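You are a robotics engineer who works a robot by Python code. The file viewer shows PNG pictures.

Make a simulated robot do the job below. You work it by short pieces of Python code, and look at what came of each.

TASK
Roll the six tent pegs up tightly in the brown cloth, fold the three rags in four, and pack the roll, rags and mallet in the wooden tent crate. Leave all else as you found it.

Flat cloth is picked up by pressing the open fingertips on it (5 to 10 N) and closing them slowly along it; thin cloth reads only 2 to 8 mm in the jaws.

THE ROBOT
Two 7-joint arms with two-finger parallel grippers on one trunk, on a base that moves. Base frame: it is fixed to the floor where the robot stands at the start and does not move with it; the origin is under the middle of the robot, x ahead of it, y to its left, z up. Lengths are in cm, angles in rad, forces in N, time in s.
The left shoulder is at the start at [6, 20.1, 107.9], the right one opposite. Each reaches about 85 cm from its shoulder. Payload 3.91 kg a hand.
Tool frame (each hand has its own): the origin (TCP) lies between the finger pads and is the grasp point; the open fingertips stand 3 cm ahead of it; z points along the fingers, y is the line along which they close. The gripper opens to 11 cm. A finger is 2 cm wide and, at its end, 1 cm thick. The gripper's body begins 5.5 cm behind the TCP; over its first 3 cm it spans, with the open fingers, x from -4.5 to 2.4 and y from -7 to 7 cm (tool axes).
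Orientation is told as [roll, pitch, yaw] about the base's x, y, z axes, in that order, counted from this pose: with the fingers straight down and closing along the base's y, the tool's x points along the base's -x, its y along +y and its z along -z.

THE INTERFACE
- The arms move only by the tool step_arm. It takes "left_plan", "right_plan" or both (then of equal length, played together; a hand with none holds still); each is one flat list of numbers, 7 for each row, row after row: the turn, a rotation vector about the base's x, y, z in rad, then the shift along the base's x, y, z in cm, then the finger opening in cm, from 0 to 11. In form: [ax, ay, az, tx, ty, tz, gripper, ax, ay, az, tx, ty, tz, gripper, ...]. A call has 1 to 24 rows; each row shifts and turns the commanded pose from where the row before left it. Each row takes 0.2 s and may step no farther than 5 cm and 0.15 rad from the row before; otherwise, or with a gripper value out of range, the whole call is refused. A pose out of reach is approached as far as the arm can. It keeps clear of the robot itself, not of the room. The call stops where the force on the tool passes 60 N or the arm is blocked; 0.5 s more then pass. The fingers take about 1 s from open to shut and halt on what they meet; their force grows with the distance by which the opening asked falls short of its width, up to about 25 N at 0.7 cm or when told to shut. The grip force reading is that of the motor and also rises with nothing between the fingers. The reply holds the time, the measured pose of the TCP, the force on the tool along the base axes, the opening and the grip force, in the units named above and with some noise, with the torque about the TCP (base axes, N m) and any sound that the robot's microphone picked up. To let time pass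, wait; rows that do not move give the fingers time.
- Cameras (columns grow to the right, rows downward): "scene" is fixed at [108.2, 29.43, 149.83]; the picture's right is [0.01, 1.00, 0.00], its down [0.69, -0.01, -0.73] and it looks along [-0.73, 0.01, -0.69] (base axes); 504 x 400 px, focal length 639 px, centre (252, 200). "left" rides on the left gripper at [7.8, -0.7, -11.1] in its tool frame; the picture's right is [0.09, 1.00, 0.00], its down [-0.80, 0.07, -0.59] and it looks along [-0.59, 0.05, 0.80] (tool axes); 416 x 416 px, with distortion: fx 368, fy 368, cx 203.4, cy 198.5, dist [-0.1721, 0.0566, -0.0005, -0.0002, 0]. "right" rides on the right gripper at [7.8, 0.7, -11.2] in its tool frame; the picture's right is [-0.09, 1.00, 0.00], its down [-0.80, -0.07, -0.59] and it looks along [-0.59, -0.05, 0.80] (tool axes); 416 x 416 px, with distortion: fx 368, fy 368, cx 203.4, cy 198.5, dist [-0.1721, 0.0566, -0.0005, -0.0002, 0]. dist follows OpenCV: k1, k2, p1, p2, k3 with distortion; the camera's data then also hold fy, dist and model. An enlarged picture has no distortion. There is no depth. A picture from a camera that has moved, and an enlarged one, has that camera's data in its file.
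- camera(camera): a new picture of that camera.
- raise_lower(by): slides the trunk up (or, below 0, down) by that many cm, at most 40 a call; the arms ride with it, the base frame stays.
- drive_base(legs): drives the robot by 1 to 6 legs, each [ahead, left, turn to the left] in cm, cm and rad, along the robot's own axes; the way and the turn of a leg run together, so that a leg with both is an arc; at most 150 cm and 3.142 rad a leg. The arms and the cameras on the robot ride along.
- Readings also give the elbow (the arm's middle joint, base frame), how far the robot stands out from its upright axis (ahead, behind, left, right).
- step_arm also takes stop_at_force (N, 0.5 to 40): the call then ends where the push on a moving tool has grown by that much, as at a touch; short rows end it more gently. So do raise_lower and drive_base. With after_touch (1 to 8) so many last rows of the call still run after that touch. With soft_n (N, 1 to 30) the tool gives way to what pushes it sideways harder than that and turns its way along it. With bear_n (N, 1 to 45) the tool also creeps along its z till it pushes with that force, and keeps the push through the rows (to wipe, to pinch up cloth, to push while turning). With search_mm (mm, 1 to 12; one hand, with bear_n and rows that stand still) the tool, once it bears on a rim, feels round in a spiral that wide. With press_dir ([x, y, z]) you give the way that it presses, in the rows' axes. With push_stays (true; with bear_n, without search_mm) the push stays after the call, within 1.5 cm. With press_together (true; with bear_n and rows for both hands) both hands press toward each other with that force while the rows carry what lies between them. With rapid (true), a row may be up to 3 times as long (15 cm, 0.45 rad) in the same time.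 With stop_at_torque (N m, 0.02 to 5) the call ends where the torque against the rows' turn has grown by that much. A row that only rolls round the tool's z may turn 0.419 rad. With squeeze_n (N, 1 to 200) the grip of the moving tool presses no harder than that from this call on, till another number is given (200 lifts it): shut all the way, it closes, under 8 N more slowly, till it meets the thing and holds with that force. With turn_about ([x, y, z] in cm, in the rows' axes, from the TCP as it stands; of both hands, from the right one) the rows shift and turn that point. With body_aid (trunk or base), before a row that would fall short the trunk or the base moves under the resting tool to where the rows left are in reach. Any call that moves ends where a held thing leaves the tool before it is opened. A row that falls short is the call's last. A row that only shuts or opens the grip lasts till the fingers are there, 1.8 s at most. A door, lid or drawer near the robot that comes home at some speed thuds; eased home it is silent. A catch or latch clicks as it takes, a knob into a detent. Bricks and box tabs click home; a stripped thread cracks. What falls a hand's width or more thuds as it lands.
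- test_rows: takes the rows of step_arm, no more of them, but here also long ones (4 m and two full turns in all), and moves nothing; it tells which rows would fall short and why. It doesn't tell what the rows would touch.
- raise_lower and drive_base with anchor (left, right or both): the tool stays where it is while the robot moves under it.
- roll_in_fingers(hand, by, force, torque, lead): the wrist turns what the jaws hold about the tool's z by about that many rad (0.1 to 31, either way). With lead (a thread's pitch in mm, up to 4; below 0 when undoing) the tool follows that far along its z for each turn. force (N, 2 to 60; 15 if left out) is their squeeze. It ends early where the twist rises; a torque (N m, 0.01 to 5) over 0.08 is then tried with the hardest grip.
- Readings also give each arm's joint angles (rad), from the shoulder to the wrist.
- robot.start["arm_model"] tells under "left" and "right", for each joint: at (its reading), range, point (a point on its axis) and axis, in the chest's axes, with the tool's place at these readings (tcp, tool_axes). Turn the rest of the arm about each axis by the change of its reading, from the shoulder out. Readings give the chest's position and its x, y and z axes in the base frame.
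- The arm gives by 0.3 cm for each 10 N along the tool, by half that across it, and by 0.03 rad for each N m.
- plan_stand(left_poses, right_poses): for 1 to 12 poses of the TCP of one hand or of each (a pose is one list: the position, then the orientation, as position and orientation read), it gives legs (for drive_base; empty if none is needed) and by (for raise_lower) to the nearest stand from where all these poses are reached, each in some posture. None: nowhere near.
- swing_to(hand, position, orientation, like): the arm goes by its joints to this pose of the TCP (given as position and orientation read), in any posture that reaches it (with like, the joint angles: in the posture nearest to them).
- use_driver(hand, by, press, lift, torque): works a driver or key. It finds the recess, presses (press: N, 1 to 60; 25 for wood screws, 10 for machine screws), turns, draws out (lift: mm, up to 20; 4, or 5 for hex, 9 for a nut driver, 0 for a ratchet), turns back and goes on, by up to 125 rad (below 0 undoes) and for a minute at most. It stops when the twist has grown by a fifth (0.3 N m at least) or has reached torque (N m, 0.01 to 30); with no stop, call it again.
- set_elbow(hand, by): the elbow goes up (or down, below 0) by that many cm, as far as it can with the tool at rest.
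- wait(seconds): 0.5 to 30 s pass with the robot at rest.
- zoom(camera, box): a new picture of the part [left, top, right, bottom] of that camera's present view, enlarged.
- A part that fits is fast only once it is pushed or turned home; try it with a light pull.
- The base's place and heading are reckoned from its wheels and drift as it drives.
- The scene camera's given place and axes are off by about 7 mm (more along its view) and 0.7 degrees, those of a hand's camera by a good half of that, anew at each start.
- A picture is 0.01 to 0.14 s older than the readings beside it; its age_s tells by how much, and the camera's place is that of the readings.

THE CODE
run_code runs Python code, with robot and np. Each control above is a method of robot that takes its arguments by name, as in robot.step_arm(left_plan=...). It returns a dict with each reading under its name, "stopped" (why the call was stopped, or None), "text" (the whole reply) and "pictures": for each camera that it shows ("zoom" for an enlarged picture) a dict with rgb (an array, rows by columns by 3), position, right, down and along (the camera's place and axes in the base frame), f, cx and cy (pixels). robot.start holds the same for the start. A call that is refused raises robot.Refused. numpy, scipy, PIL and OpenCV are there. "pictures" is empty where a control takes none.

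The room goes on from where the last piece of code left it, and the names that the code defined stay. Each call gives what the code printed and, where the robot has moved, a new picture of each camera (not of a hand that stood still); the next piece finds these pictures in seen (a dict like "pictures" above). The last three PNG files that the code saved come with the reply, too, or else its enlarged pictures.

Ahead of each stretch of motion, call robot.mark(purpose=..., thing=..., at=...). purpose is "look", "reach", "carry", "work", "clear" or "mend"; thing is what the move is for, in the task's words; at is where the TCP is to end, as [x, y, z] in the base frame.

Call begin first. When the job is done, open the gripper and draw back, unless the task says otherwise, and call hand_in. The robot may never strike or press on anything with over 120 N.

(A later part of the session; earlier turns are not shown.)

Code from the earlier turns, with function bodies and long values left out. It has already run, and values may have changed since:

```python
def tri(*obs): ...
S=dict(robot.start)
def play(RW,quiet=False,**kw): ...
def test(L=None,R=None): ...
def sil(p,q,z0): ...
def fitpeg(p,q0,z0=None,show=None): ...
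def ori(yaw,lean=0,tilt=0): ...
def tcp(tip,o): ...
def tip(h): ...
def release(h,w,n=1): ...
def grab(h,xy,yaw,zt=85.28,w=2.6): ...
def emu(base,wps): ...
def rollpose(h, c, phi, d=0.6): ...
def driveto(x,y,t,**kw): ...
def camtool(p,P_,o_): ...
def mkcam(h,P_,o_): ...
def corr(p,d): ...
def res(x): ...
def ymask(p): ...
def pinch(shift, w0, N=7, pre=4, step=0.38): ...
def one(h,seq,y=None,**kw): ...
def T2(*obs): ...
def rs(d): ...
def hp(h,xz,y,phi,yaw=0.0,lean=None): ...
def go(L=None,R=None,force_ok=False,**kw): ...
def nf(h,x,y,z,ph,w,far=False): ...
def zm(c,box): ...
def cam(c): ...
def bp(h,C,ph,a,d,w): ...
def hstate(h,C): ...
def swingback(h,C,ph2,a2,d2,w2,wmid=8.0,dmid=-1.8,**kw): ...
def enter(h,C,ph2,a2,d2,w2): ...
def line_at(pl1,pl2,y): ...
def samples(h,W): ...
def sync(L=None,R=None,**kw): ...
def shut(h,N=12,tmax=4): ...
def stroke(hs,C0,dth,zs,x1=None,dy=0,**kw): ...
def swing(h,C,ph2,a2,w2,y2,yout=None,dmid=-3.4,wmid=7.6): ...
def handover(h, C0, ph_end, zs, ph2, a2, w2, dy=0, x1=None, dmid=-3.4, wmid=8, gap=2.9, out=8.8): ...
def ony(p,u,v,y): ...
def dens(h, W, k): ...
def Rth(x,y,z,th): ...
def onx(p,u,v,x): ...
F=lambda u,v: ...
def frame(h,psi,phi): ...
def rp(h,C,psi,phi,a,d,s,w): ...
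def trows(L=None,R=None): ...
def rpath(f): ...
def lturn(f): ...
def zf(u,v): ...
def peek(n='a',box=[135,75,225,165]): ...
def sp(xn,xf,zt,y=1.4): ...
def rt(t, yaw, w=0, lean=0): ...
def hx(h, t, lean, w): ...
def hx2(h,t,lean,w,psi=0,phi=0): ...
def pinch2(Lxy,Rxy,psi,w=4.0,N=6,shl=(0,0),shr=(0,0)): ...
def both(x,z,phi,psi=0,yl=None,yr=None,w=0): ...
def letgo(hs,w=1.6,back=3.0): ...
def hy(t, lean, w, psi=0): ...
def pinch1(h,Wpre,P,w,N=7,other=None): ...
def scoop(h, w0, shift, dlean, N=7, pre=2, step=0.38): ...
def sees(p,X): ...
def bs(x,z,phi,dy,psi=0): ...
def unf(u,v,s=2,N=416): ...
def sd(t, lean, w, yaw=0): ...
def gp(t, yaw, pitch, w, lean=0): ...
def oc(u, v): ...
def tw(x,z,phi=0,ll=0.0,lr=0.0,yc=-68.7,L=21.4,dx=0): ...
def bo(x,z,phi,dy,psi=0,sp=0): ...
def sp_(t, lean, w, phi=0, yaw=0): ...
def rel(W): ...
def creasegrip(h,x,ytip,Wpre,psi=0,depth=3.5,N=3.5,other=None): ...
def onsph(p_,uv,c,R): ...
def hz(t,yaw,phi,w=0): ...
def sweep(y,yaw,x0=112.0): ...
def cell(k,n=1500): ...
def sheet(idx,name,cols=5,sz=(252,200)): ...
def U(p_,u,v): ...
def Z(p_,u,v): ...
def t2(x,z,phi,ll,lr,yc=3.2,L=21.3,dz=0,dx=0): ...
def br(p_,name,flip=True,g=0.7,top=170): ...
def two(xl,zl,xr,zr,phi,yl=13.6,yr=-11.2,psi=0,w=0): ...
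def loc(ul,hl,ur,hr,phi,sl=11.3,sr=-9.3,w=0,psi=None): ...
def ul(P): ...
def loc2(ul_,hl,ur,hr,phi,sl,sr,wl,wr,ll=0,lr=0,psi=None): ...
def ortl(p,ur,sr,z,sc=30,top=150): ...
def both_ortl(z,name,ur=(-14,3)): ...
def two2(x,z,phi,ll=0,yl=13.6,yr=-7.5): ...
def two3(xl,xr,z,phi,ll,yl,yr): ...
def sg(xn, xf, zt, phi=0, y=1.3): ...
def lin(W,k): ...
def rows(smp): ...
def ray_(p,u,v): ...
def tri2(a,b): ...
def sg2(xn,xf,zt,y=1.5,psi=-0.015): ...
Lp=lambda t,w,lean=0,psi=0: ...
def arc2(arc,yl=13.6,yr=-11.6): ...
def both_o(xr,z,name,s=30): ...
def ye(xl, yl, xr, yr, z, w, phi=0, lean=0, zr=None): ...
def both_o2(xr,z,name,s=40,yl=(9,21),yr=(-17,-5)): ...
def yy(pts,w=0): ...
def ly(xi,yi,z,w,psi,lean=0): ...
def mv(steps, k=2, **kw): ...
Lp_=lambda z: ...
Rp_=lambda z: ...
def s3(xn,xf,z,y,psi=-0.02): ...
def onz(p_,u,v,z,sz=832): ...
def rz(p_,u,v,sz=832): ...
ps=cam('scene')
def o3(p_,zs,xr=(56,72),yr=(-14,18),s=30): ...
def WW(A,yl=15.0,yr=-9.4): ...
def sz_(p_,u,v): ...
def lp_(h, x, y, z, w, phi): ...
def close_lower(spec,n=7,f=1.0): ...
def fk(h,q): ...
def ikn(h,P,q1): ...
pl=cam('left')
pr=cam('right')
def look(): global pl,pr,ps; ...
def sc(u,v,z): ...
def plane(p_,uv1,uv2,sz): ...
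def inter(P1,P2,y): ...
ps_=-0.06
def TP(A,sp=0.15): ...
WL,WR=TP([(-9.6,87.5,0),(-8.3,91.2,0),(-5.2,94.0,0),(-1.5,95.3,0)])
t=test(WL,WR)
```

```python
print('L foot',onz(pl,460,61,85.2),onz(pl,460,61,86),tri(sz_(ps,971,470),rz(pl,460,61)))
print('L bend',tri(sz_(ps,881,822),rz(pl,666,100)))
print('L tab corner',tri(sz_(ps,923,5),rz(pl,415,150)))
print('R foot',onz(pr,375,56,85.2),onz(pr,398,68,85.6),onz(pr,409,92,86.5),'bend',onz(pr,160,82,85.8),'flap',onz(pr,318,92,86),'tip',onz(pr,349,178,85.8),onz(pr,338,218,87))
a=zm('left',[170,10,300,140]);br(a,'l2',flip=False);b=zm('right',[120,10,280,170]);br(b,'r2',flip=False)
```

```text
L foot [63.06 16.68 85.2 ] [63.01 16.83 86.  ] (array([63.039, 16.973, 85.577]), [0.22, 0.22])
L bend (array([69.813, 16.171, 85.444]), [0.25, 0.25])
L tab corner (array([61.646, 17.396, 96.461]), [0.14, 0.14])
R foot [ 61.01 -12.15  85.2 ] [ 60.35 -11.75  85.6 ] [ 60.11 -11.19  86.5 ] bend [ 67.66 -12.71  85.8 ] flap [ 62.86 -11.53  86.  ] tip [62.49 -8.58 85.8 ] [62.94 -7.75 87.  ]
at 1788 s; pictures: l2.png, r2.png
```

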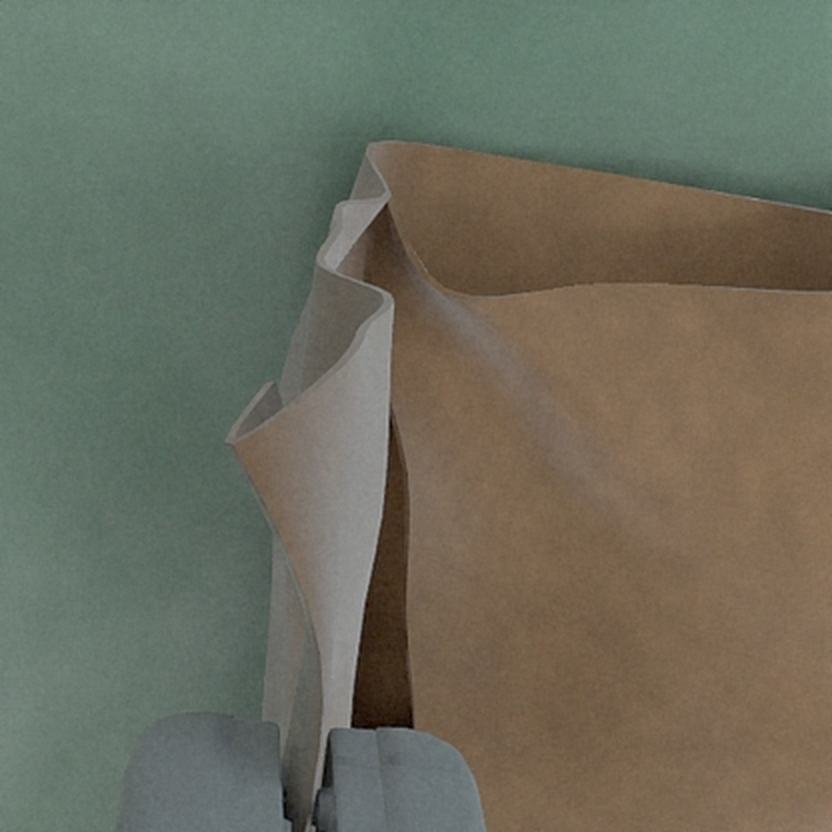

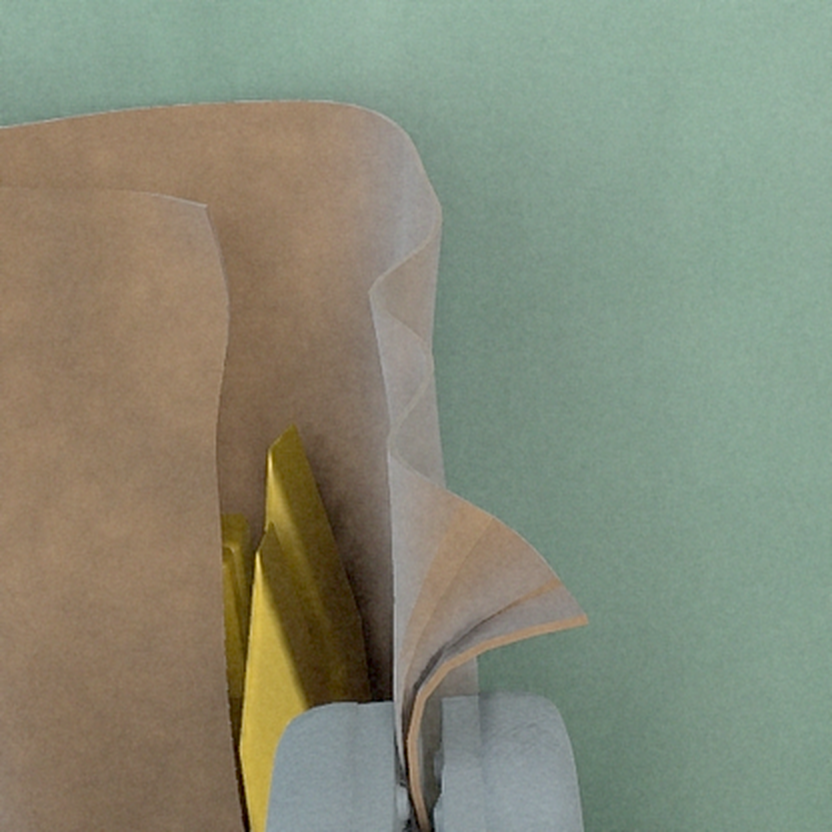

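```python
WL,WR=TP([(0.7,94.7,0),(3.4,93.6,0.08),(5.3,92.0,0.18)])
t=test(WL,WR)
if 'every row is in reach' in t['text']:
    go(WL,WR,v=0.7,w=0.1)
look()
```

```text
every row is in reach
left p [69.46, 13.37, 94.95] o [-0.173, -0.007, -1.634] F [-0.1, 1.0, 0.3] w 0.2 gf 25.5
right p [67.97, -8.83, 94.89] o [0.178, 0.0, 1.515] F [-0.2, 0.3, -0.9] w 0.23 gf 25.2
  > left joints allow a turn about the tool's z of: [2.269, -4.538]
  > right joints allow a turn about the tool's z of: [1.92, -4.538]
  > stops so far: 2, the hardest at 65 N
[68.943 13.382 91.995] [67.44  -8.8   91.937]
at 1791 s; pictures: scene, right, left, l.png, r.png, z.png
```

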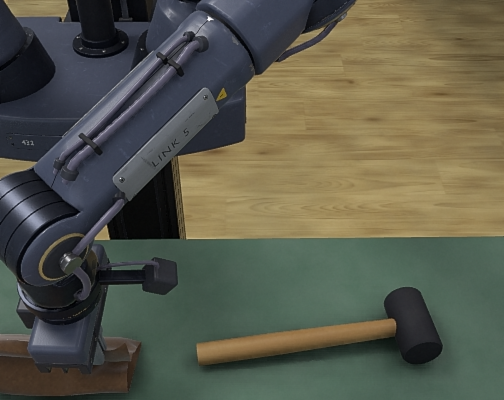

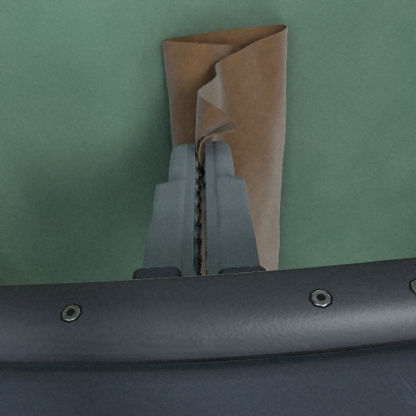

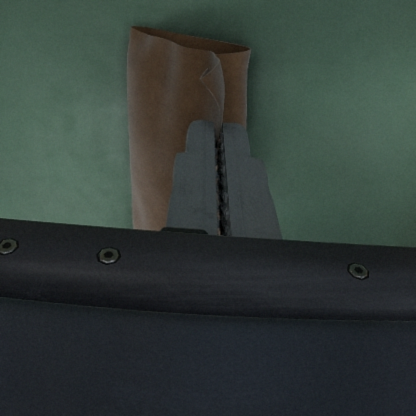

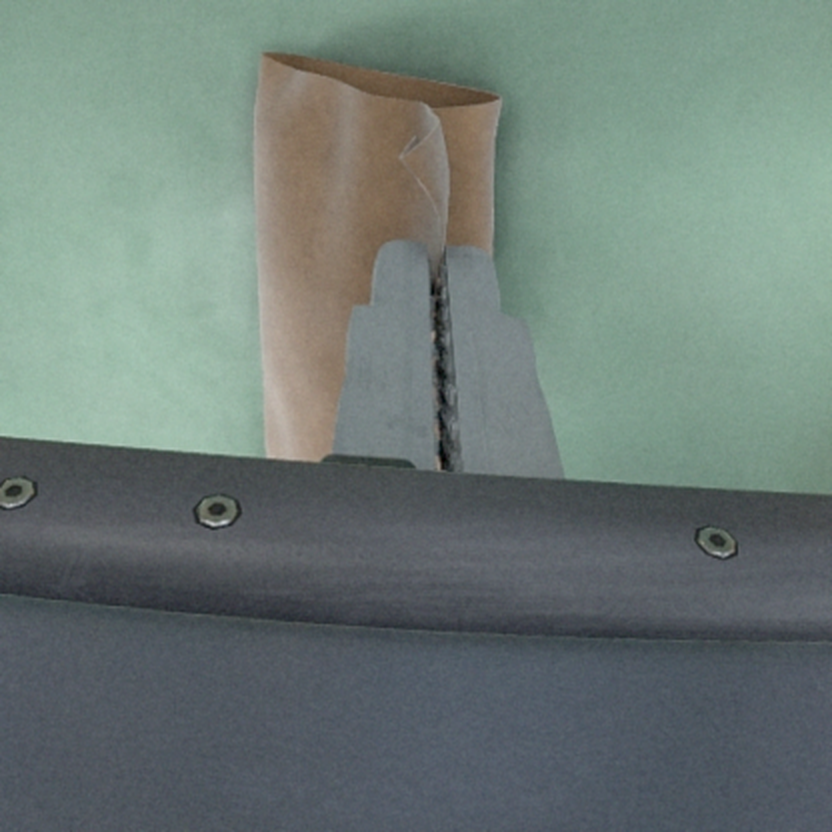

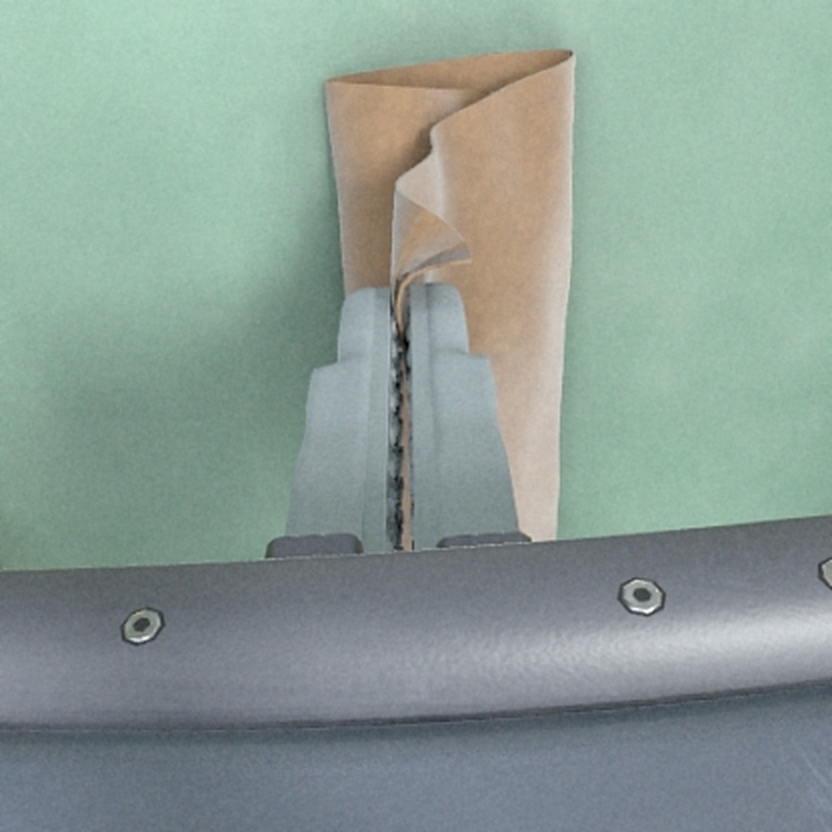

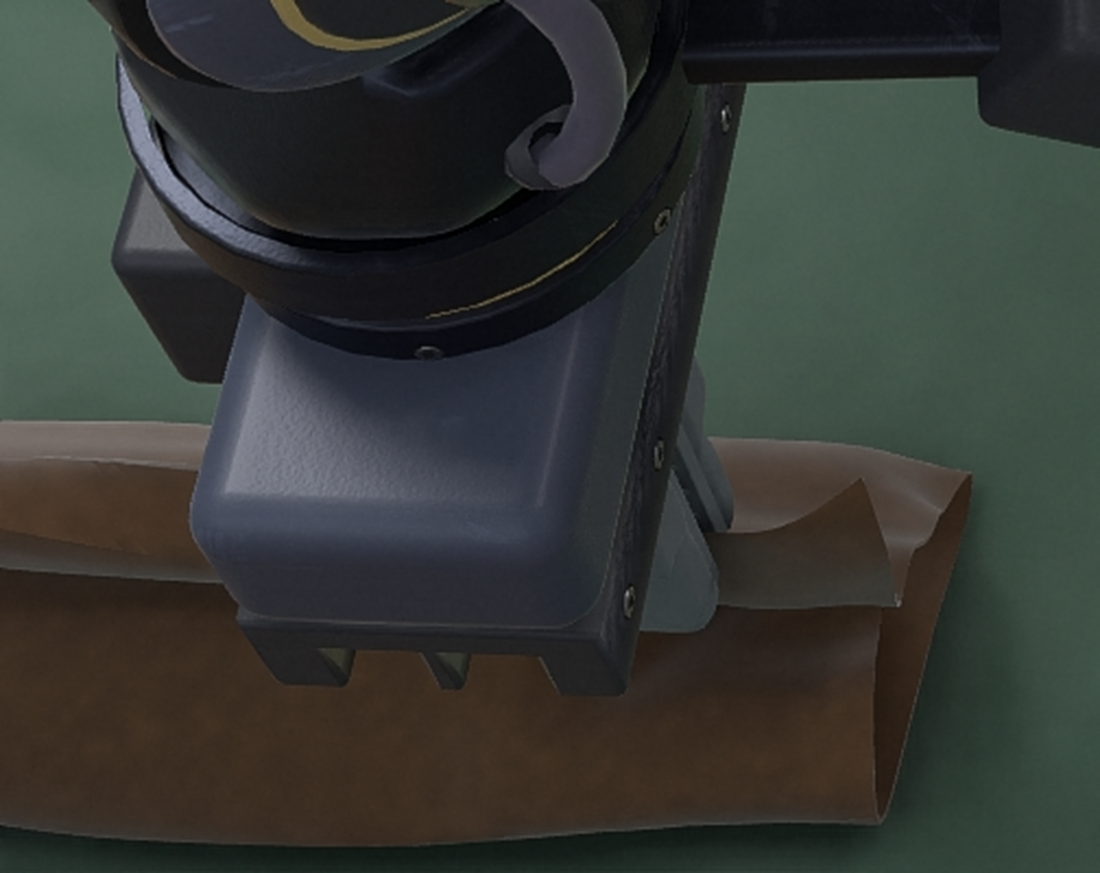

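```python
robot.mark(purpose='work',thing='brown cloth, tail over the pegs',at=[72.8,13.2,90.5])
WL,WR=TP([(6.9,90.0,0.3),(7.8,87.9,0.42)])
t=test(WL,WR)
if 'every row is in reach' in t['text']:
    go(WL,WR,v=0.55,w=0.1)
look()
```

```text
every row is in reach
left p [72.72, 13.23, 90.72] o [-0.424, 0.002, -1.628] F [-0.8, 1.0, 0.2] w 0.2 gf 24.9
right p [71.16, -9.07, 90.73] o [0.417, 0.002, 1.51] F [0.0, 0.0, -0.7] w 0.23 gf 25.1
  > left joints allow a turn about the tool's z of: [1.92, -4.363]
  > right joints allow a turn about the tool's z of: [1.745, -4.538]
  > stops so far: 2, the hardest at 65 N
[71.488 13.306 87.986] [69.947 -9.002 87.987]
at 1794 s; pictures: scene, right, left, l.png, r.png, z.png
```

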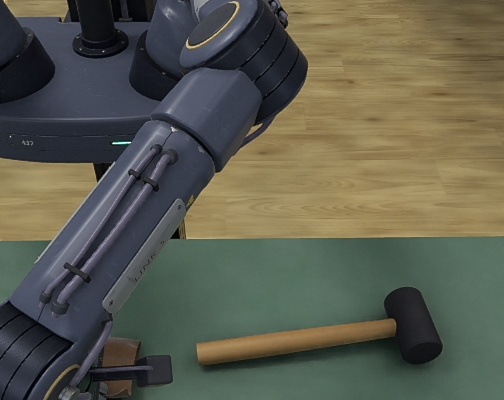

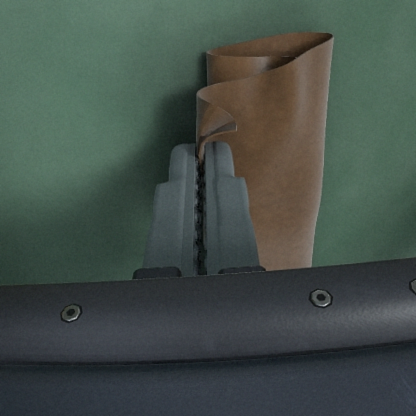

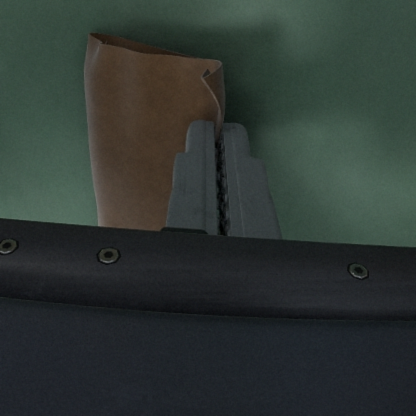

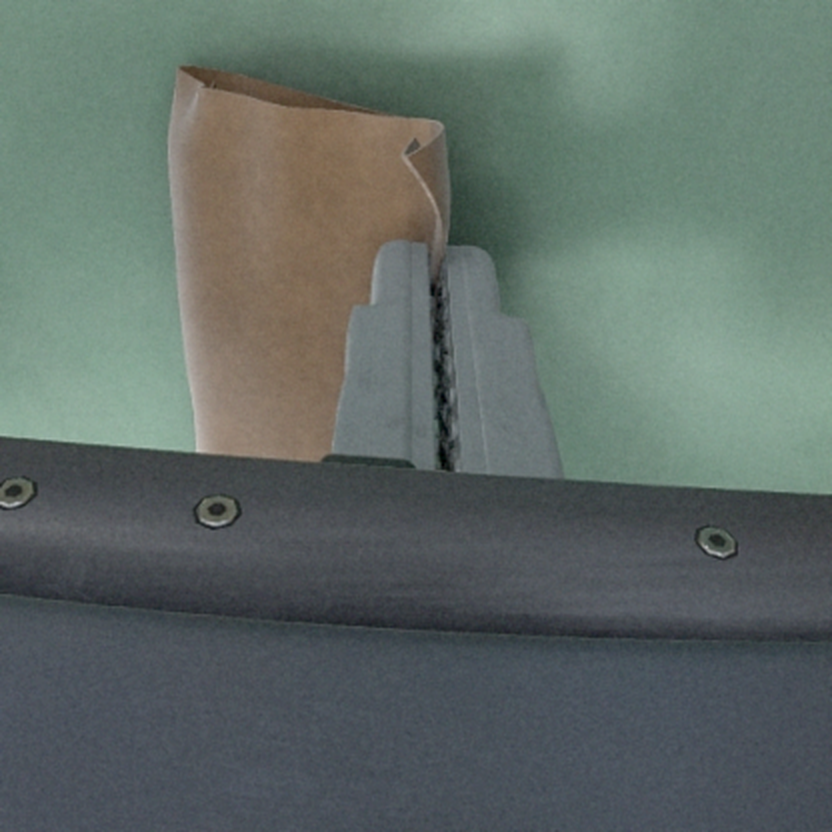

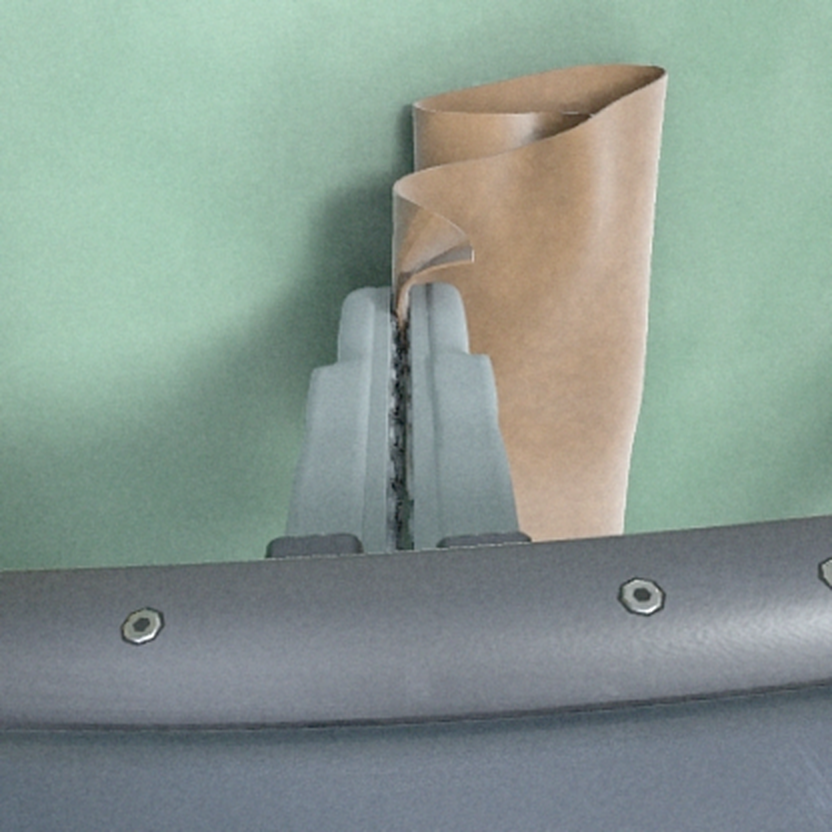

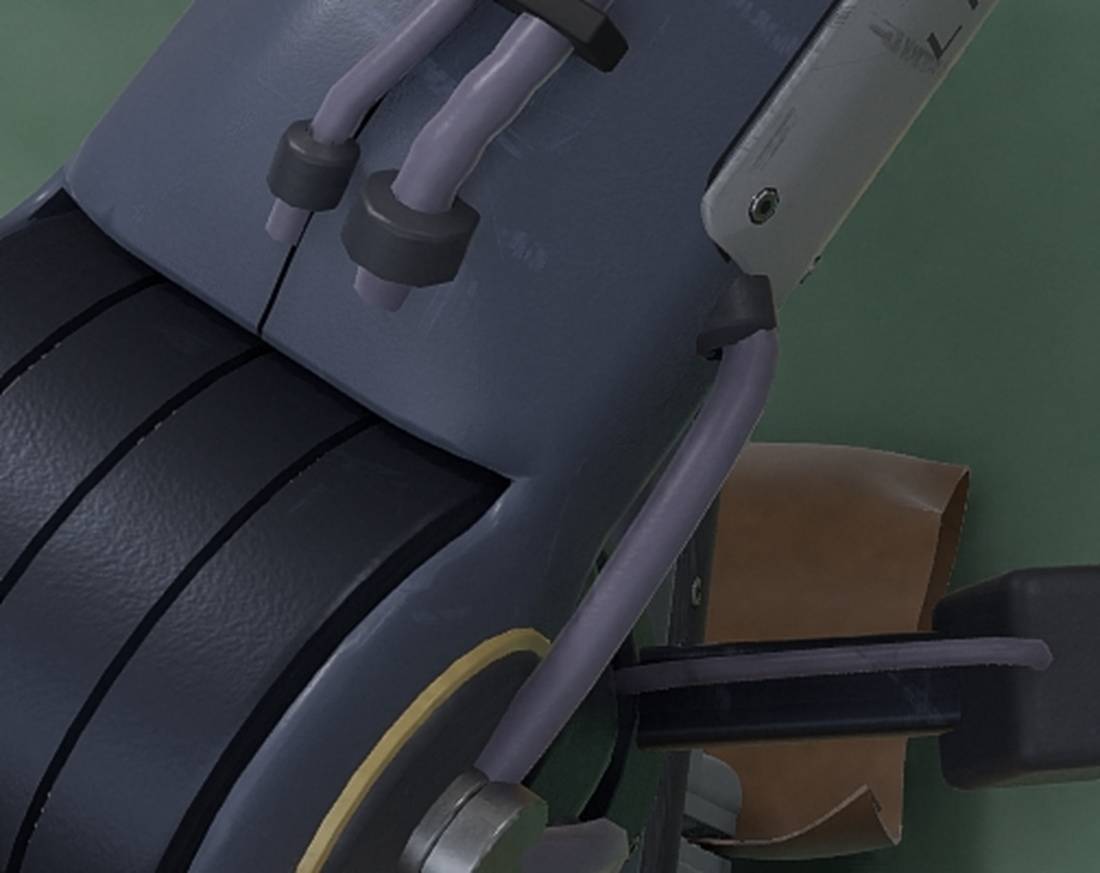

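```python
WL,WR=TP([(7.9,86.3,0.42,0.1,0)])
t=test(WL,WR)
if 'every row is in reach' in t['text']:
    go(WL,WR,v=0.45,w=0.1,quiet=True)
    robot.mark(purpose='clear',thing='brown cloth, tail',at=[74.5,13.1,89.6])
    RW={h:[[0,0,0,0.3,0,0.1,0.8],[0,0,0,0.35,0,0.15,1.6],[0,0,0,0.35,0,0.15,2.4],[0,0,0,0,0,0,2.4],[0,0,0,0,0,0,2.4]] for h in ['left','right']}
    play(RW,squeeze_n=200)
look()
```

```text
every row is in reach
left p [73.84, 13.11, 89.36] o [-0.419, 0.003, -1.628] F [-0.8, 1.2, 0.4] w 2.38 gf 0.0
right p [72.33, -9.07, 89.44] o [0.429, 0.002, 1.512] F [-0.2, -0.2, -0.5] w 2.44 gf 0.1
  > left joints allow a turn about the tool's z of: [1.92, -4.363]
  > right joints allow a turn about the tool's z of: [1.745, -4.538]
  > stops so far: 2, the hardest at 65 N
[72.622 13.188 86.62 ] [71.084 -9.002 86.712]
at 1797 s; pictures: scene, right, left, l.png, r.png, z.png
```

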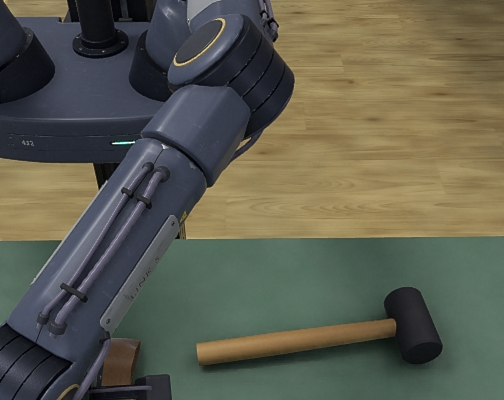

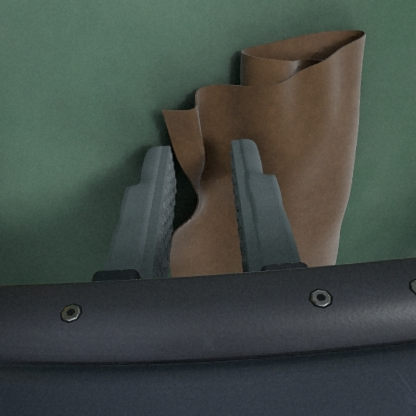

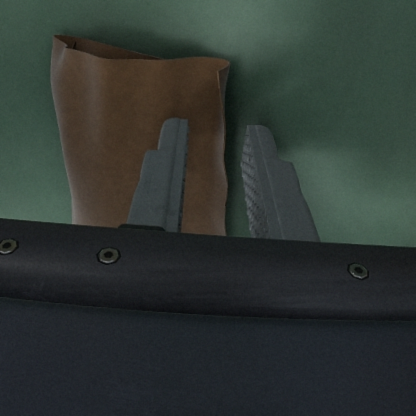

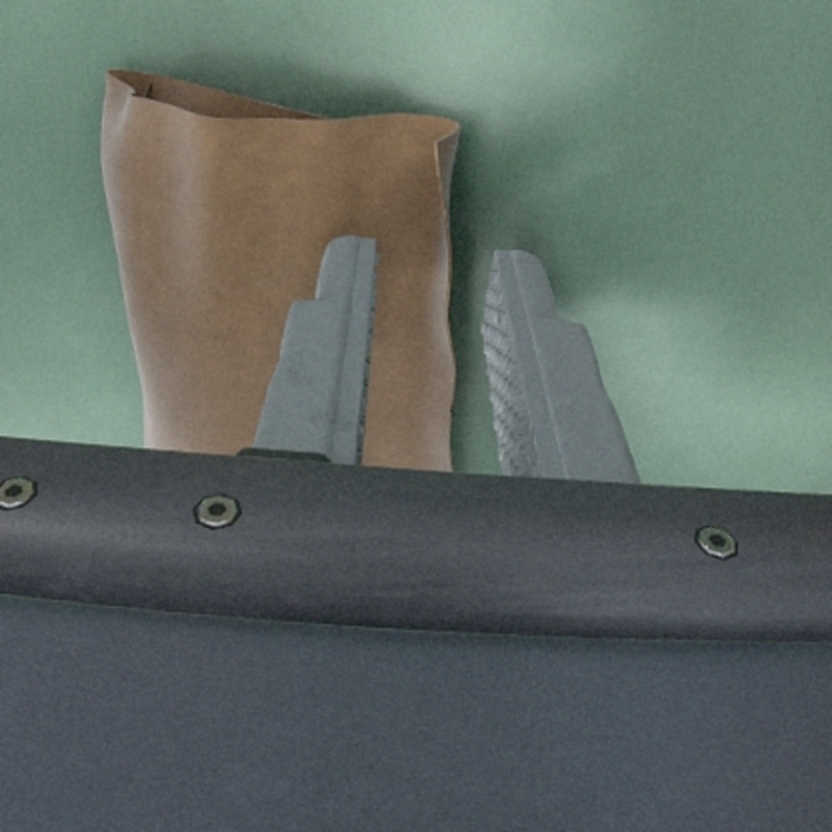

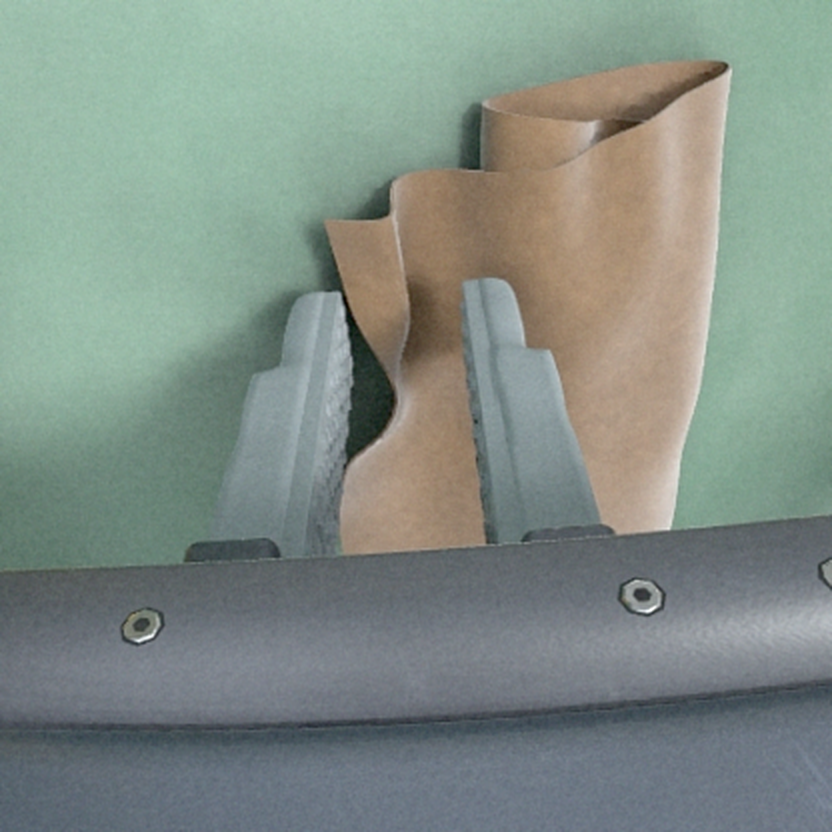

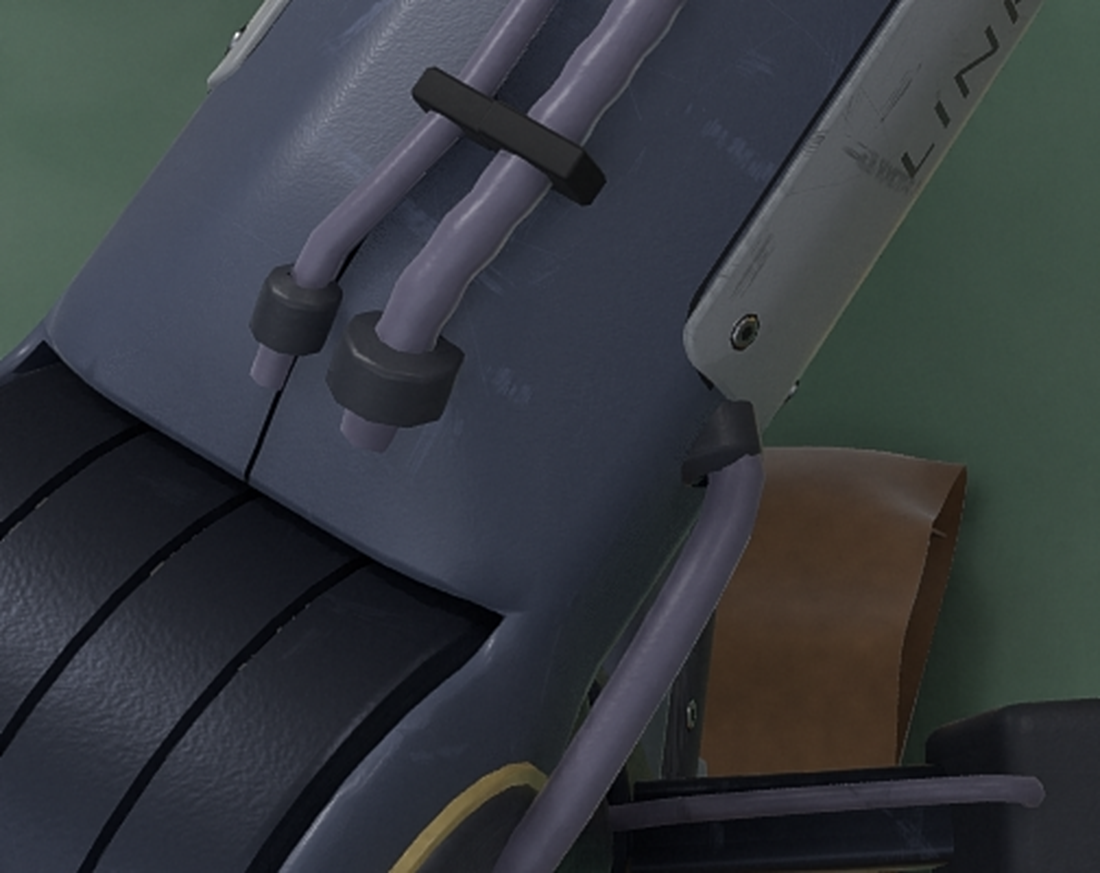

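```python
robot.mark(purpose='work',thing='brown cloth, last strip',at=[77.3,12.8,89.2])
WL=[hx2('left',(73.3,13.15,86.2),0,2.4,ps_,0.25),hx2('left',(77.0,12.9,86.05),0,2.4,ps_,0.1),hx2('left',(77.5,12.9,89),0,3.5,ps_,0.05),hx2('left',(68.5,13.2,94),0,7,ps_,0)]
WR=[hx2('right',(71.7,-8.5,86.25),0,2.4,ps_,0.25),hx2('right',(75.6,-8.4,86.05),0,2.4,ps_,0.1),hx2('right',(76.1,-8.4,89),0,3.5,ps_,0.05),hx2('right',(67.0,-8.5,94),0,7,ps_,0)]
t=test(WL,WR)
if 'every row is in reach' in t['text']:
    go(WL[:2],WR[:2],v=0.7,w=0.08,quiet=True)
    robot.mark(purpose='reach',thing='the roll',at=[68.5,13.2,97])
    go(WL[2:],WR[2:],v=2.2,w=0.08)
look()
both_o((57,80),85.6,'o',s=32)
```

```text
every row is in reach
left p [68.43, 13.17, 96.93] o [-0.005, 0.0, -1.632] F [0.4, 0.9, 0.4] w 6.96 gf 0.0
right p [66.94, -8.47, 96.96] o [0.003, -0.002, 1.511] F [0.3, -0.1, -0.4] w 7.02 gf 0.1
  > left joints allow a turn about the tool's z of: [2.443, -4.538]
  > right joints allow a turn about the tool's z of: [2.094, -4.538]
  > stops so far: 2, the hardest at 65 N
[68.415 13.171 93.93 ] [66.931 -8.463 93.96 ]
at 1801 s; pictures: scene, right, left, r.png, z.png, o.png
```

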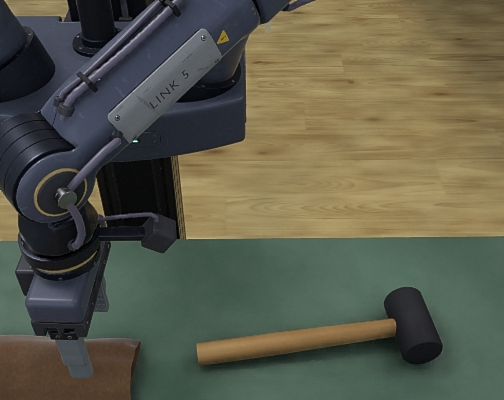

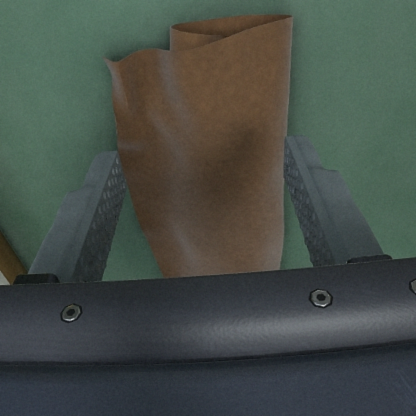

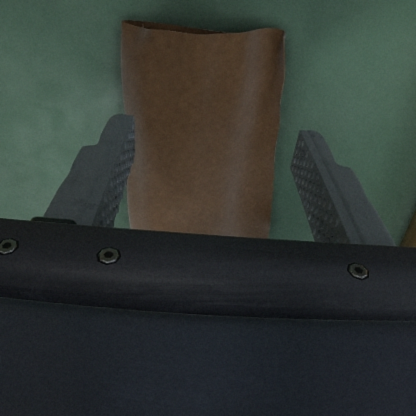

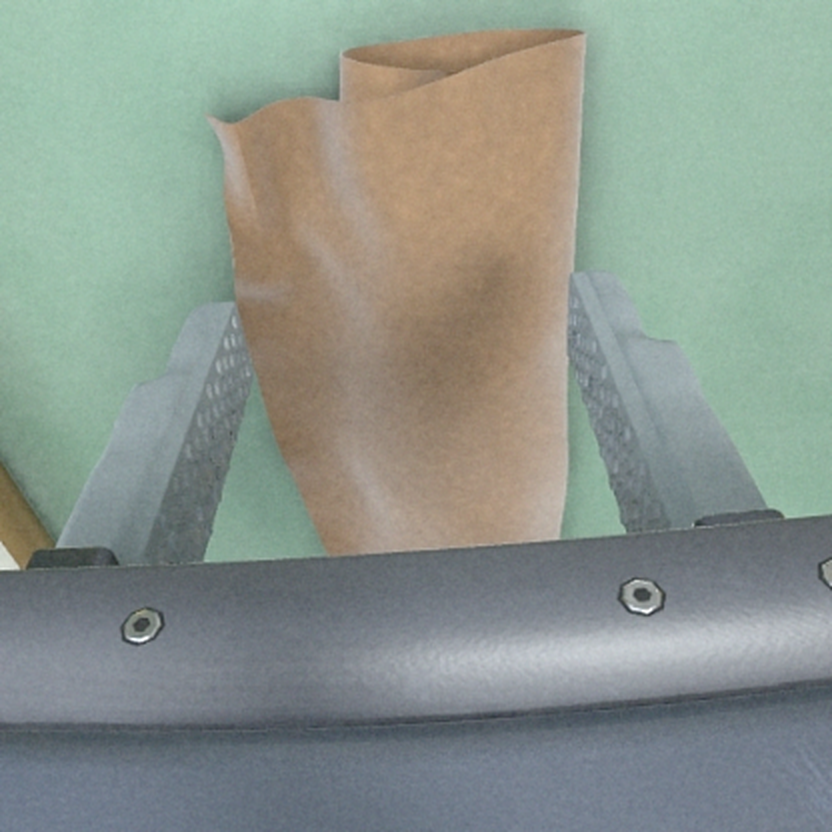

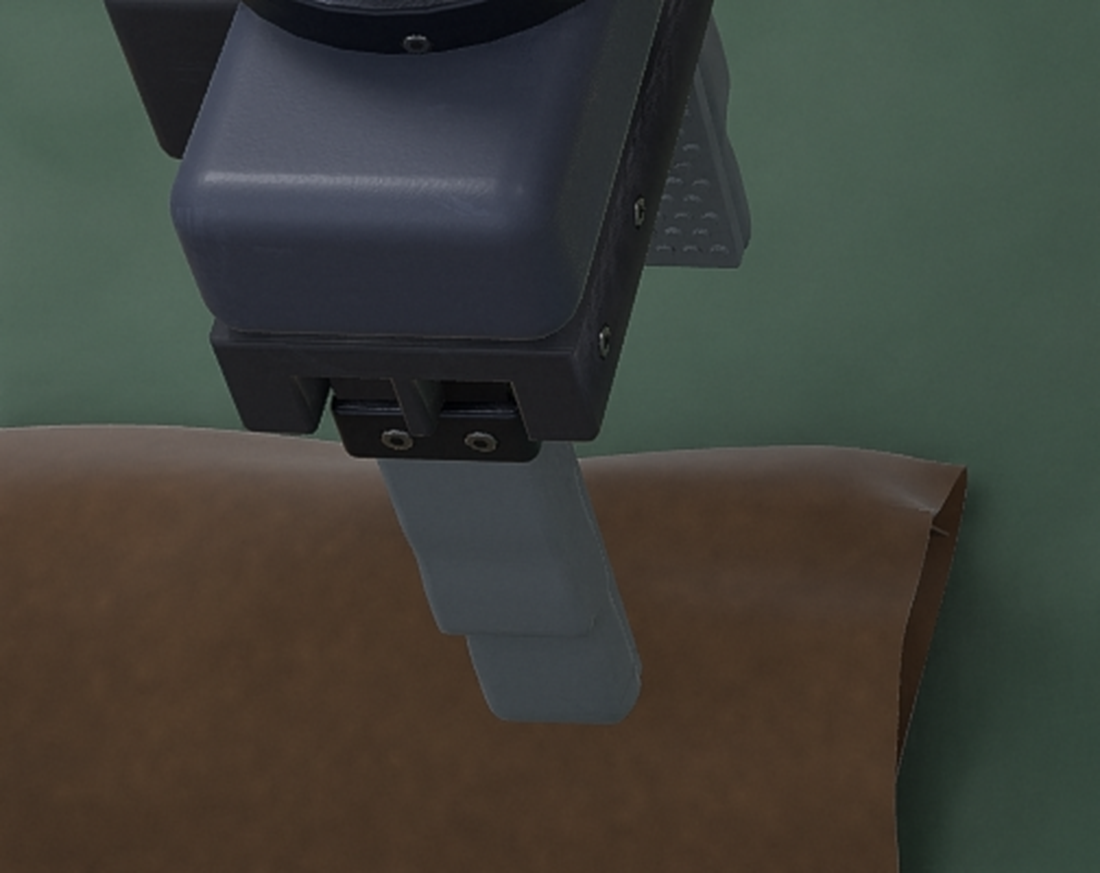

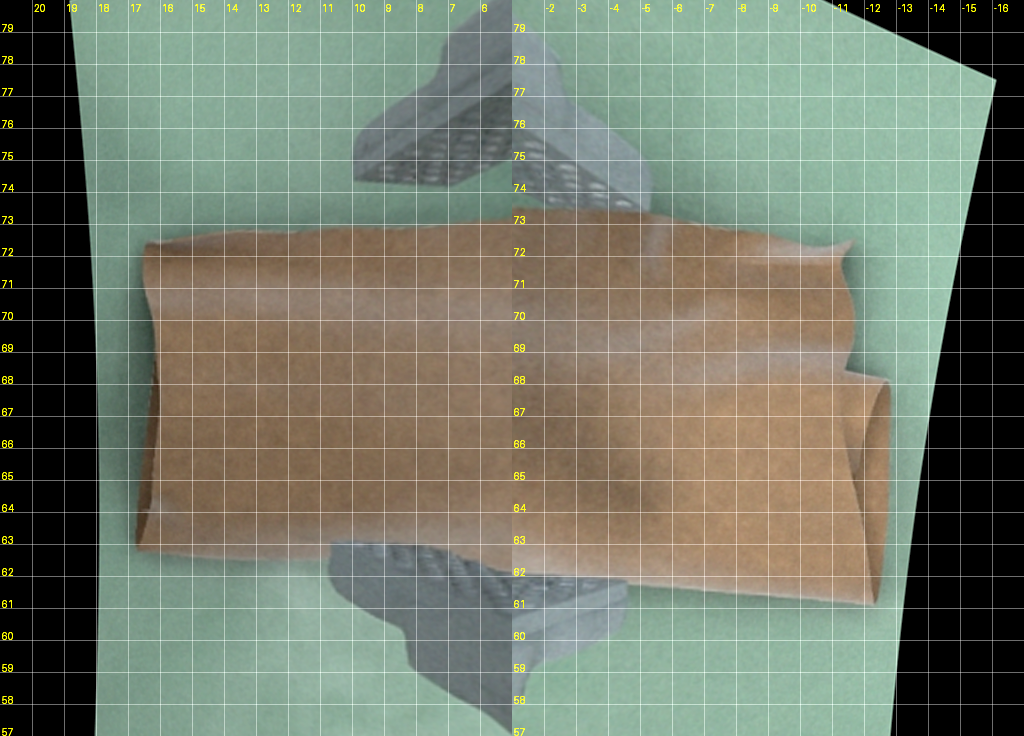

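```python
robot.mark(purpose='reach',thing='the roll, both ends',at=[66.2,13.7,88.3])
WL=[hx2('left',(66.3,13.7,89.5),0,9.0,ps_,0),hx2('left',(66.25,13.7,86.2),0,9.0,ps_,0)]
WR=[hx2('right',(64.7,-10.15,89.5),0,9.0,ps_,0),hx2('right',(64.7,-10.15,86.2),0,9.0,ps_,0)]
t=test(WL,WR)
if 'every row is in reach' in t['text']:
    go(WL,WR,v=1.6,w=0.08,quiet=True)
    go([hx2('left',(66.25,13.7,85.3),0,9.0,ps_,0)],[hx2('right',(64.7,-10.15,85.3),0,9.0,ps_,0)],v=0.3,stop_at_force=3)
look()
```

```text
every row is in reach
left p [66.25, 13.73, 88.25] o [0.002, -0.002, -1.632] F [0.4, 0.9, 0.2] w 9.05 gf 0.1
right p [64.74, -10.17, 88.33] o [-0.007, 0.0, 1.511] F [0.2, 0.0, -0.5] w 9.02 gf 0.0
  > left joints allow a turn about the tool's z of: [2.443, -4.538]
  > right joints allow a turn about the tool's z of: [2.094, -4.363]
  > stops so far: 2, the hardest at 65 N
[66.256 13.724 85.25 ] [ 64.761 -10.171  85.33 ]
at 1804 s; pictures: scene, right, left, l.png, r.png, z.png
```

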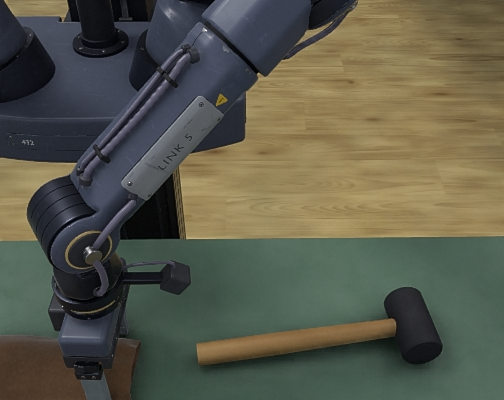

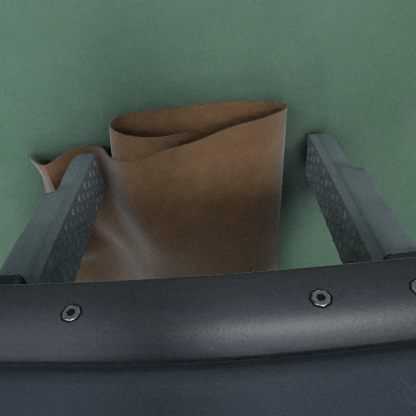

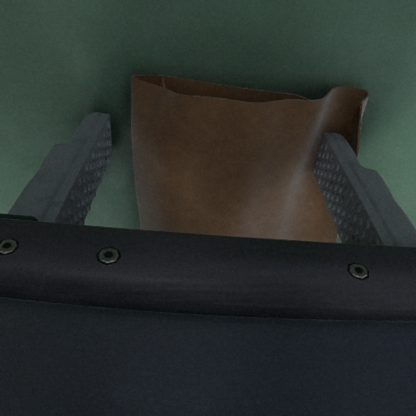

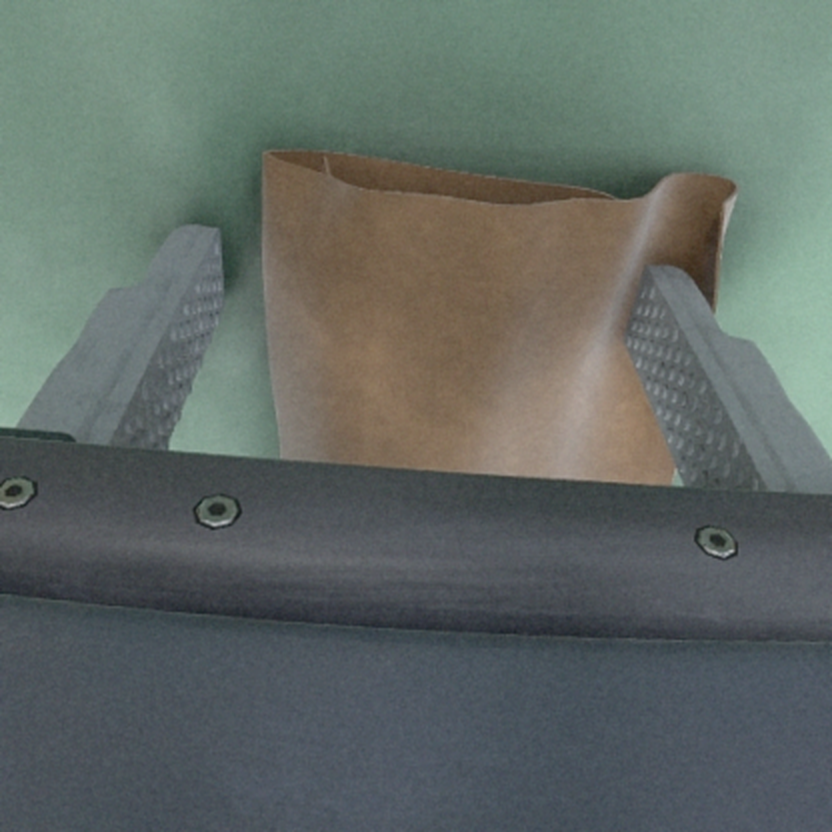

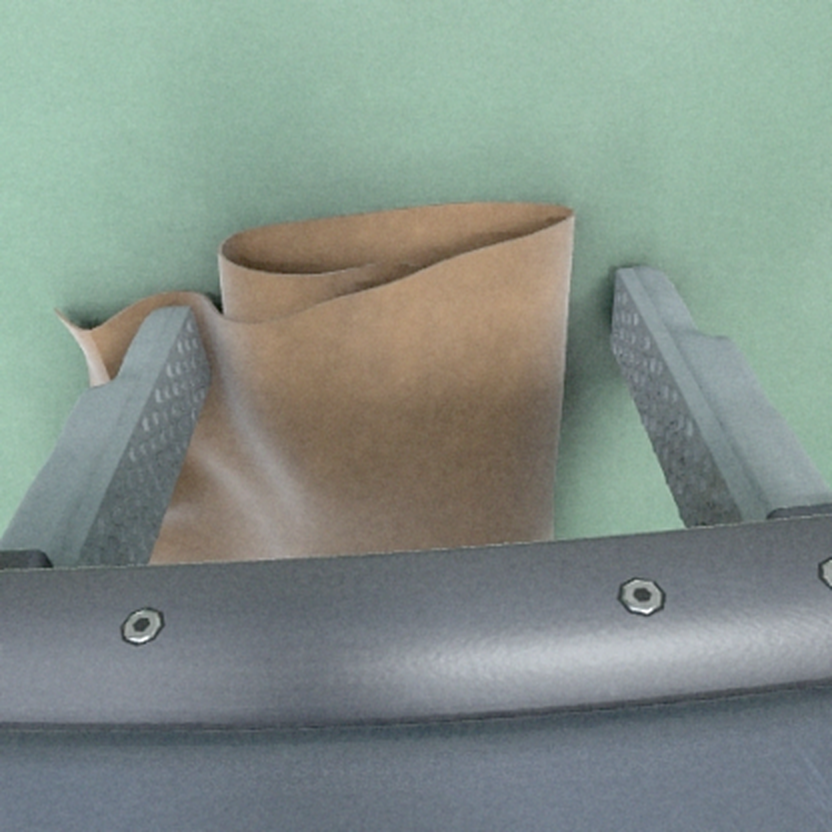

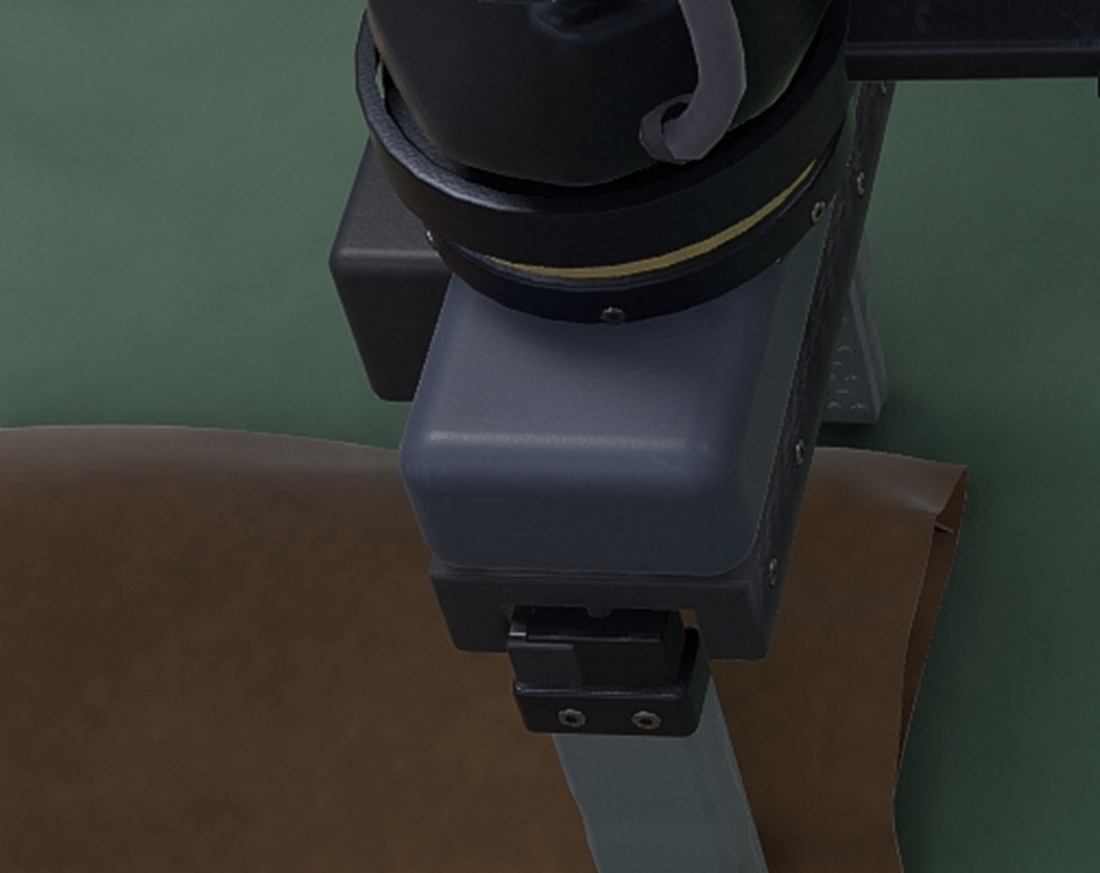

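```python
ws=np.linspace(9.0,4.4,13)[1:]
RW={'left':[[0,0,0,0,0,0,w_] for w_ in ws],'right':[[0,0,0,0,0,-0.08/12,w_] for w_ in ws]}
play(RW,squeeze_n=8)
look()
```

```text
left p [66.27, 13.73, 88.28] o [0.0, 0.0, -1.628] F [0.3, 0.8, 0.1] w 4.29 gf 0.2
right p [64.69, -10.15, 88.17] o [-0.003, -0.004, 1.51] F [0.5, -0.4, -0.5] w 4.26 gf 0.1
  > left joints allow a turn about the tool's z of: [2.443, -4.538]
  > right joints allow a turn about the tool's z of: [2.094, -4.363]
  > stops so far: 2, the hardest at 65 N
[66.27 13.73 85.28] [ 64.7   -10.139  85.17 ]
at 1814 s; pictures: scene, right, left, l.png, r.png, z.png
```

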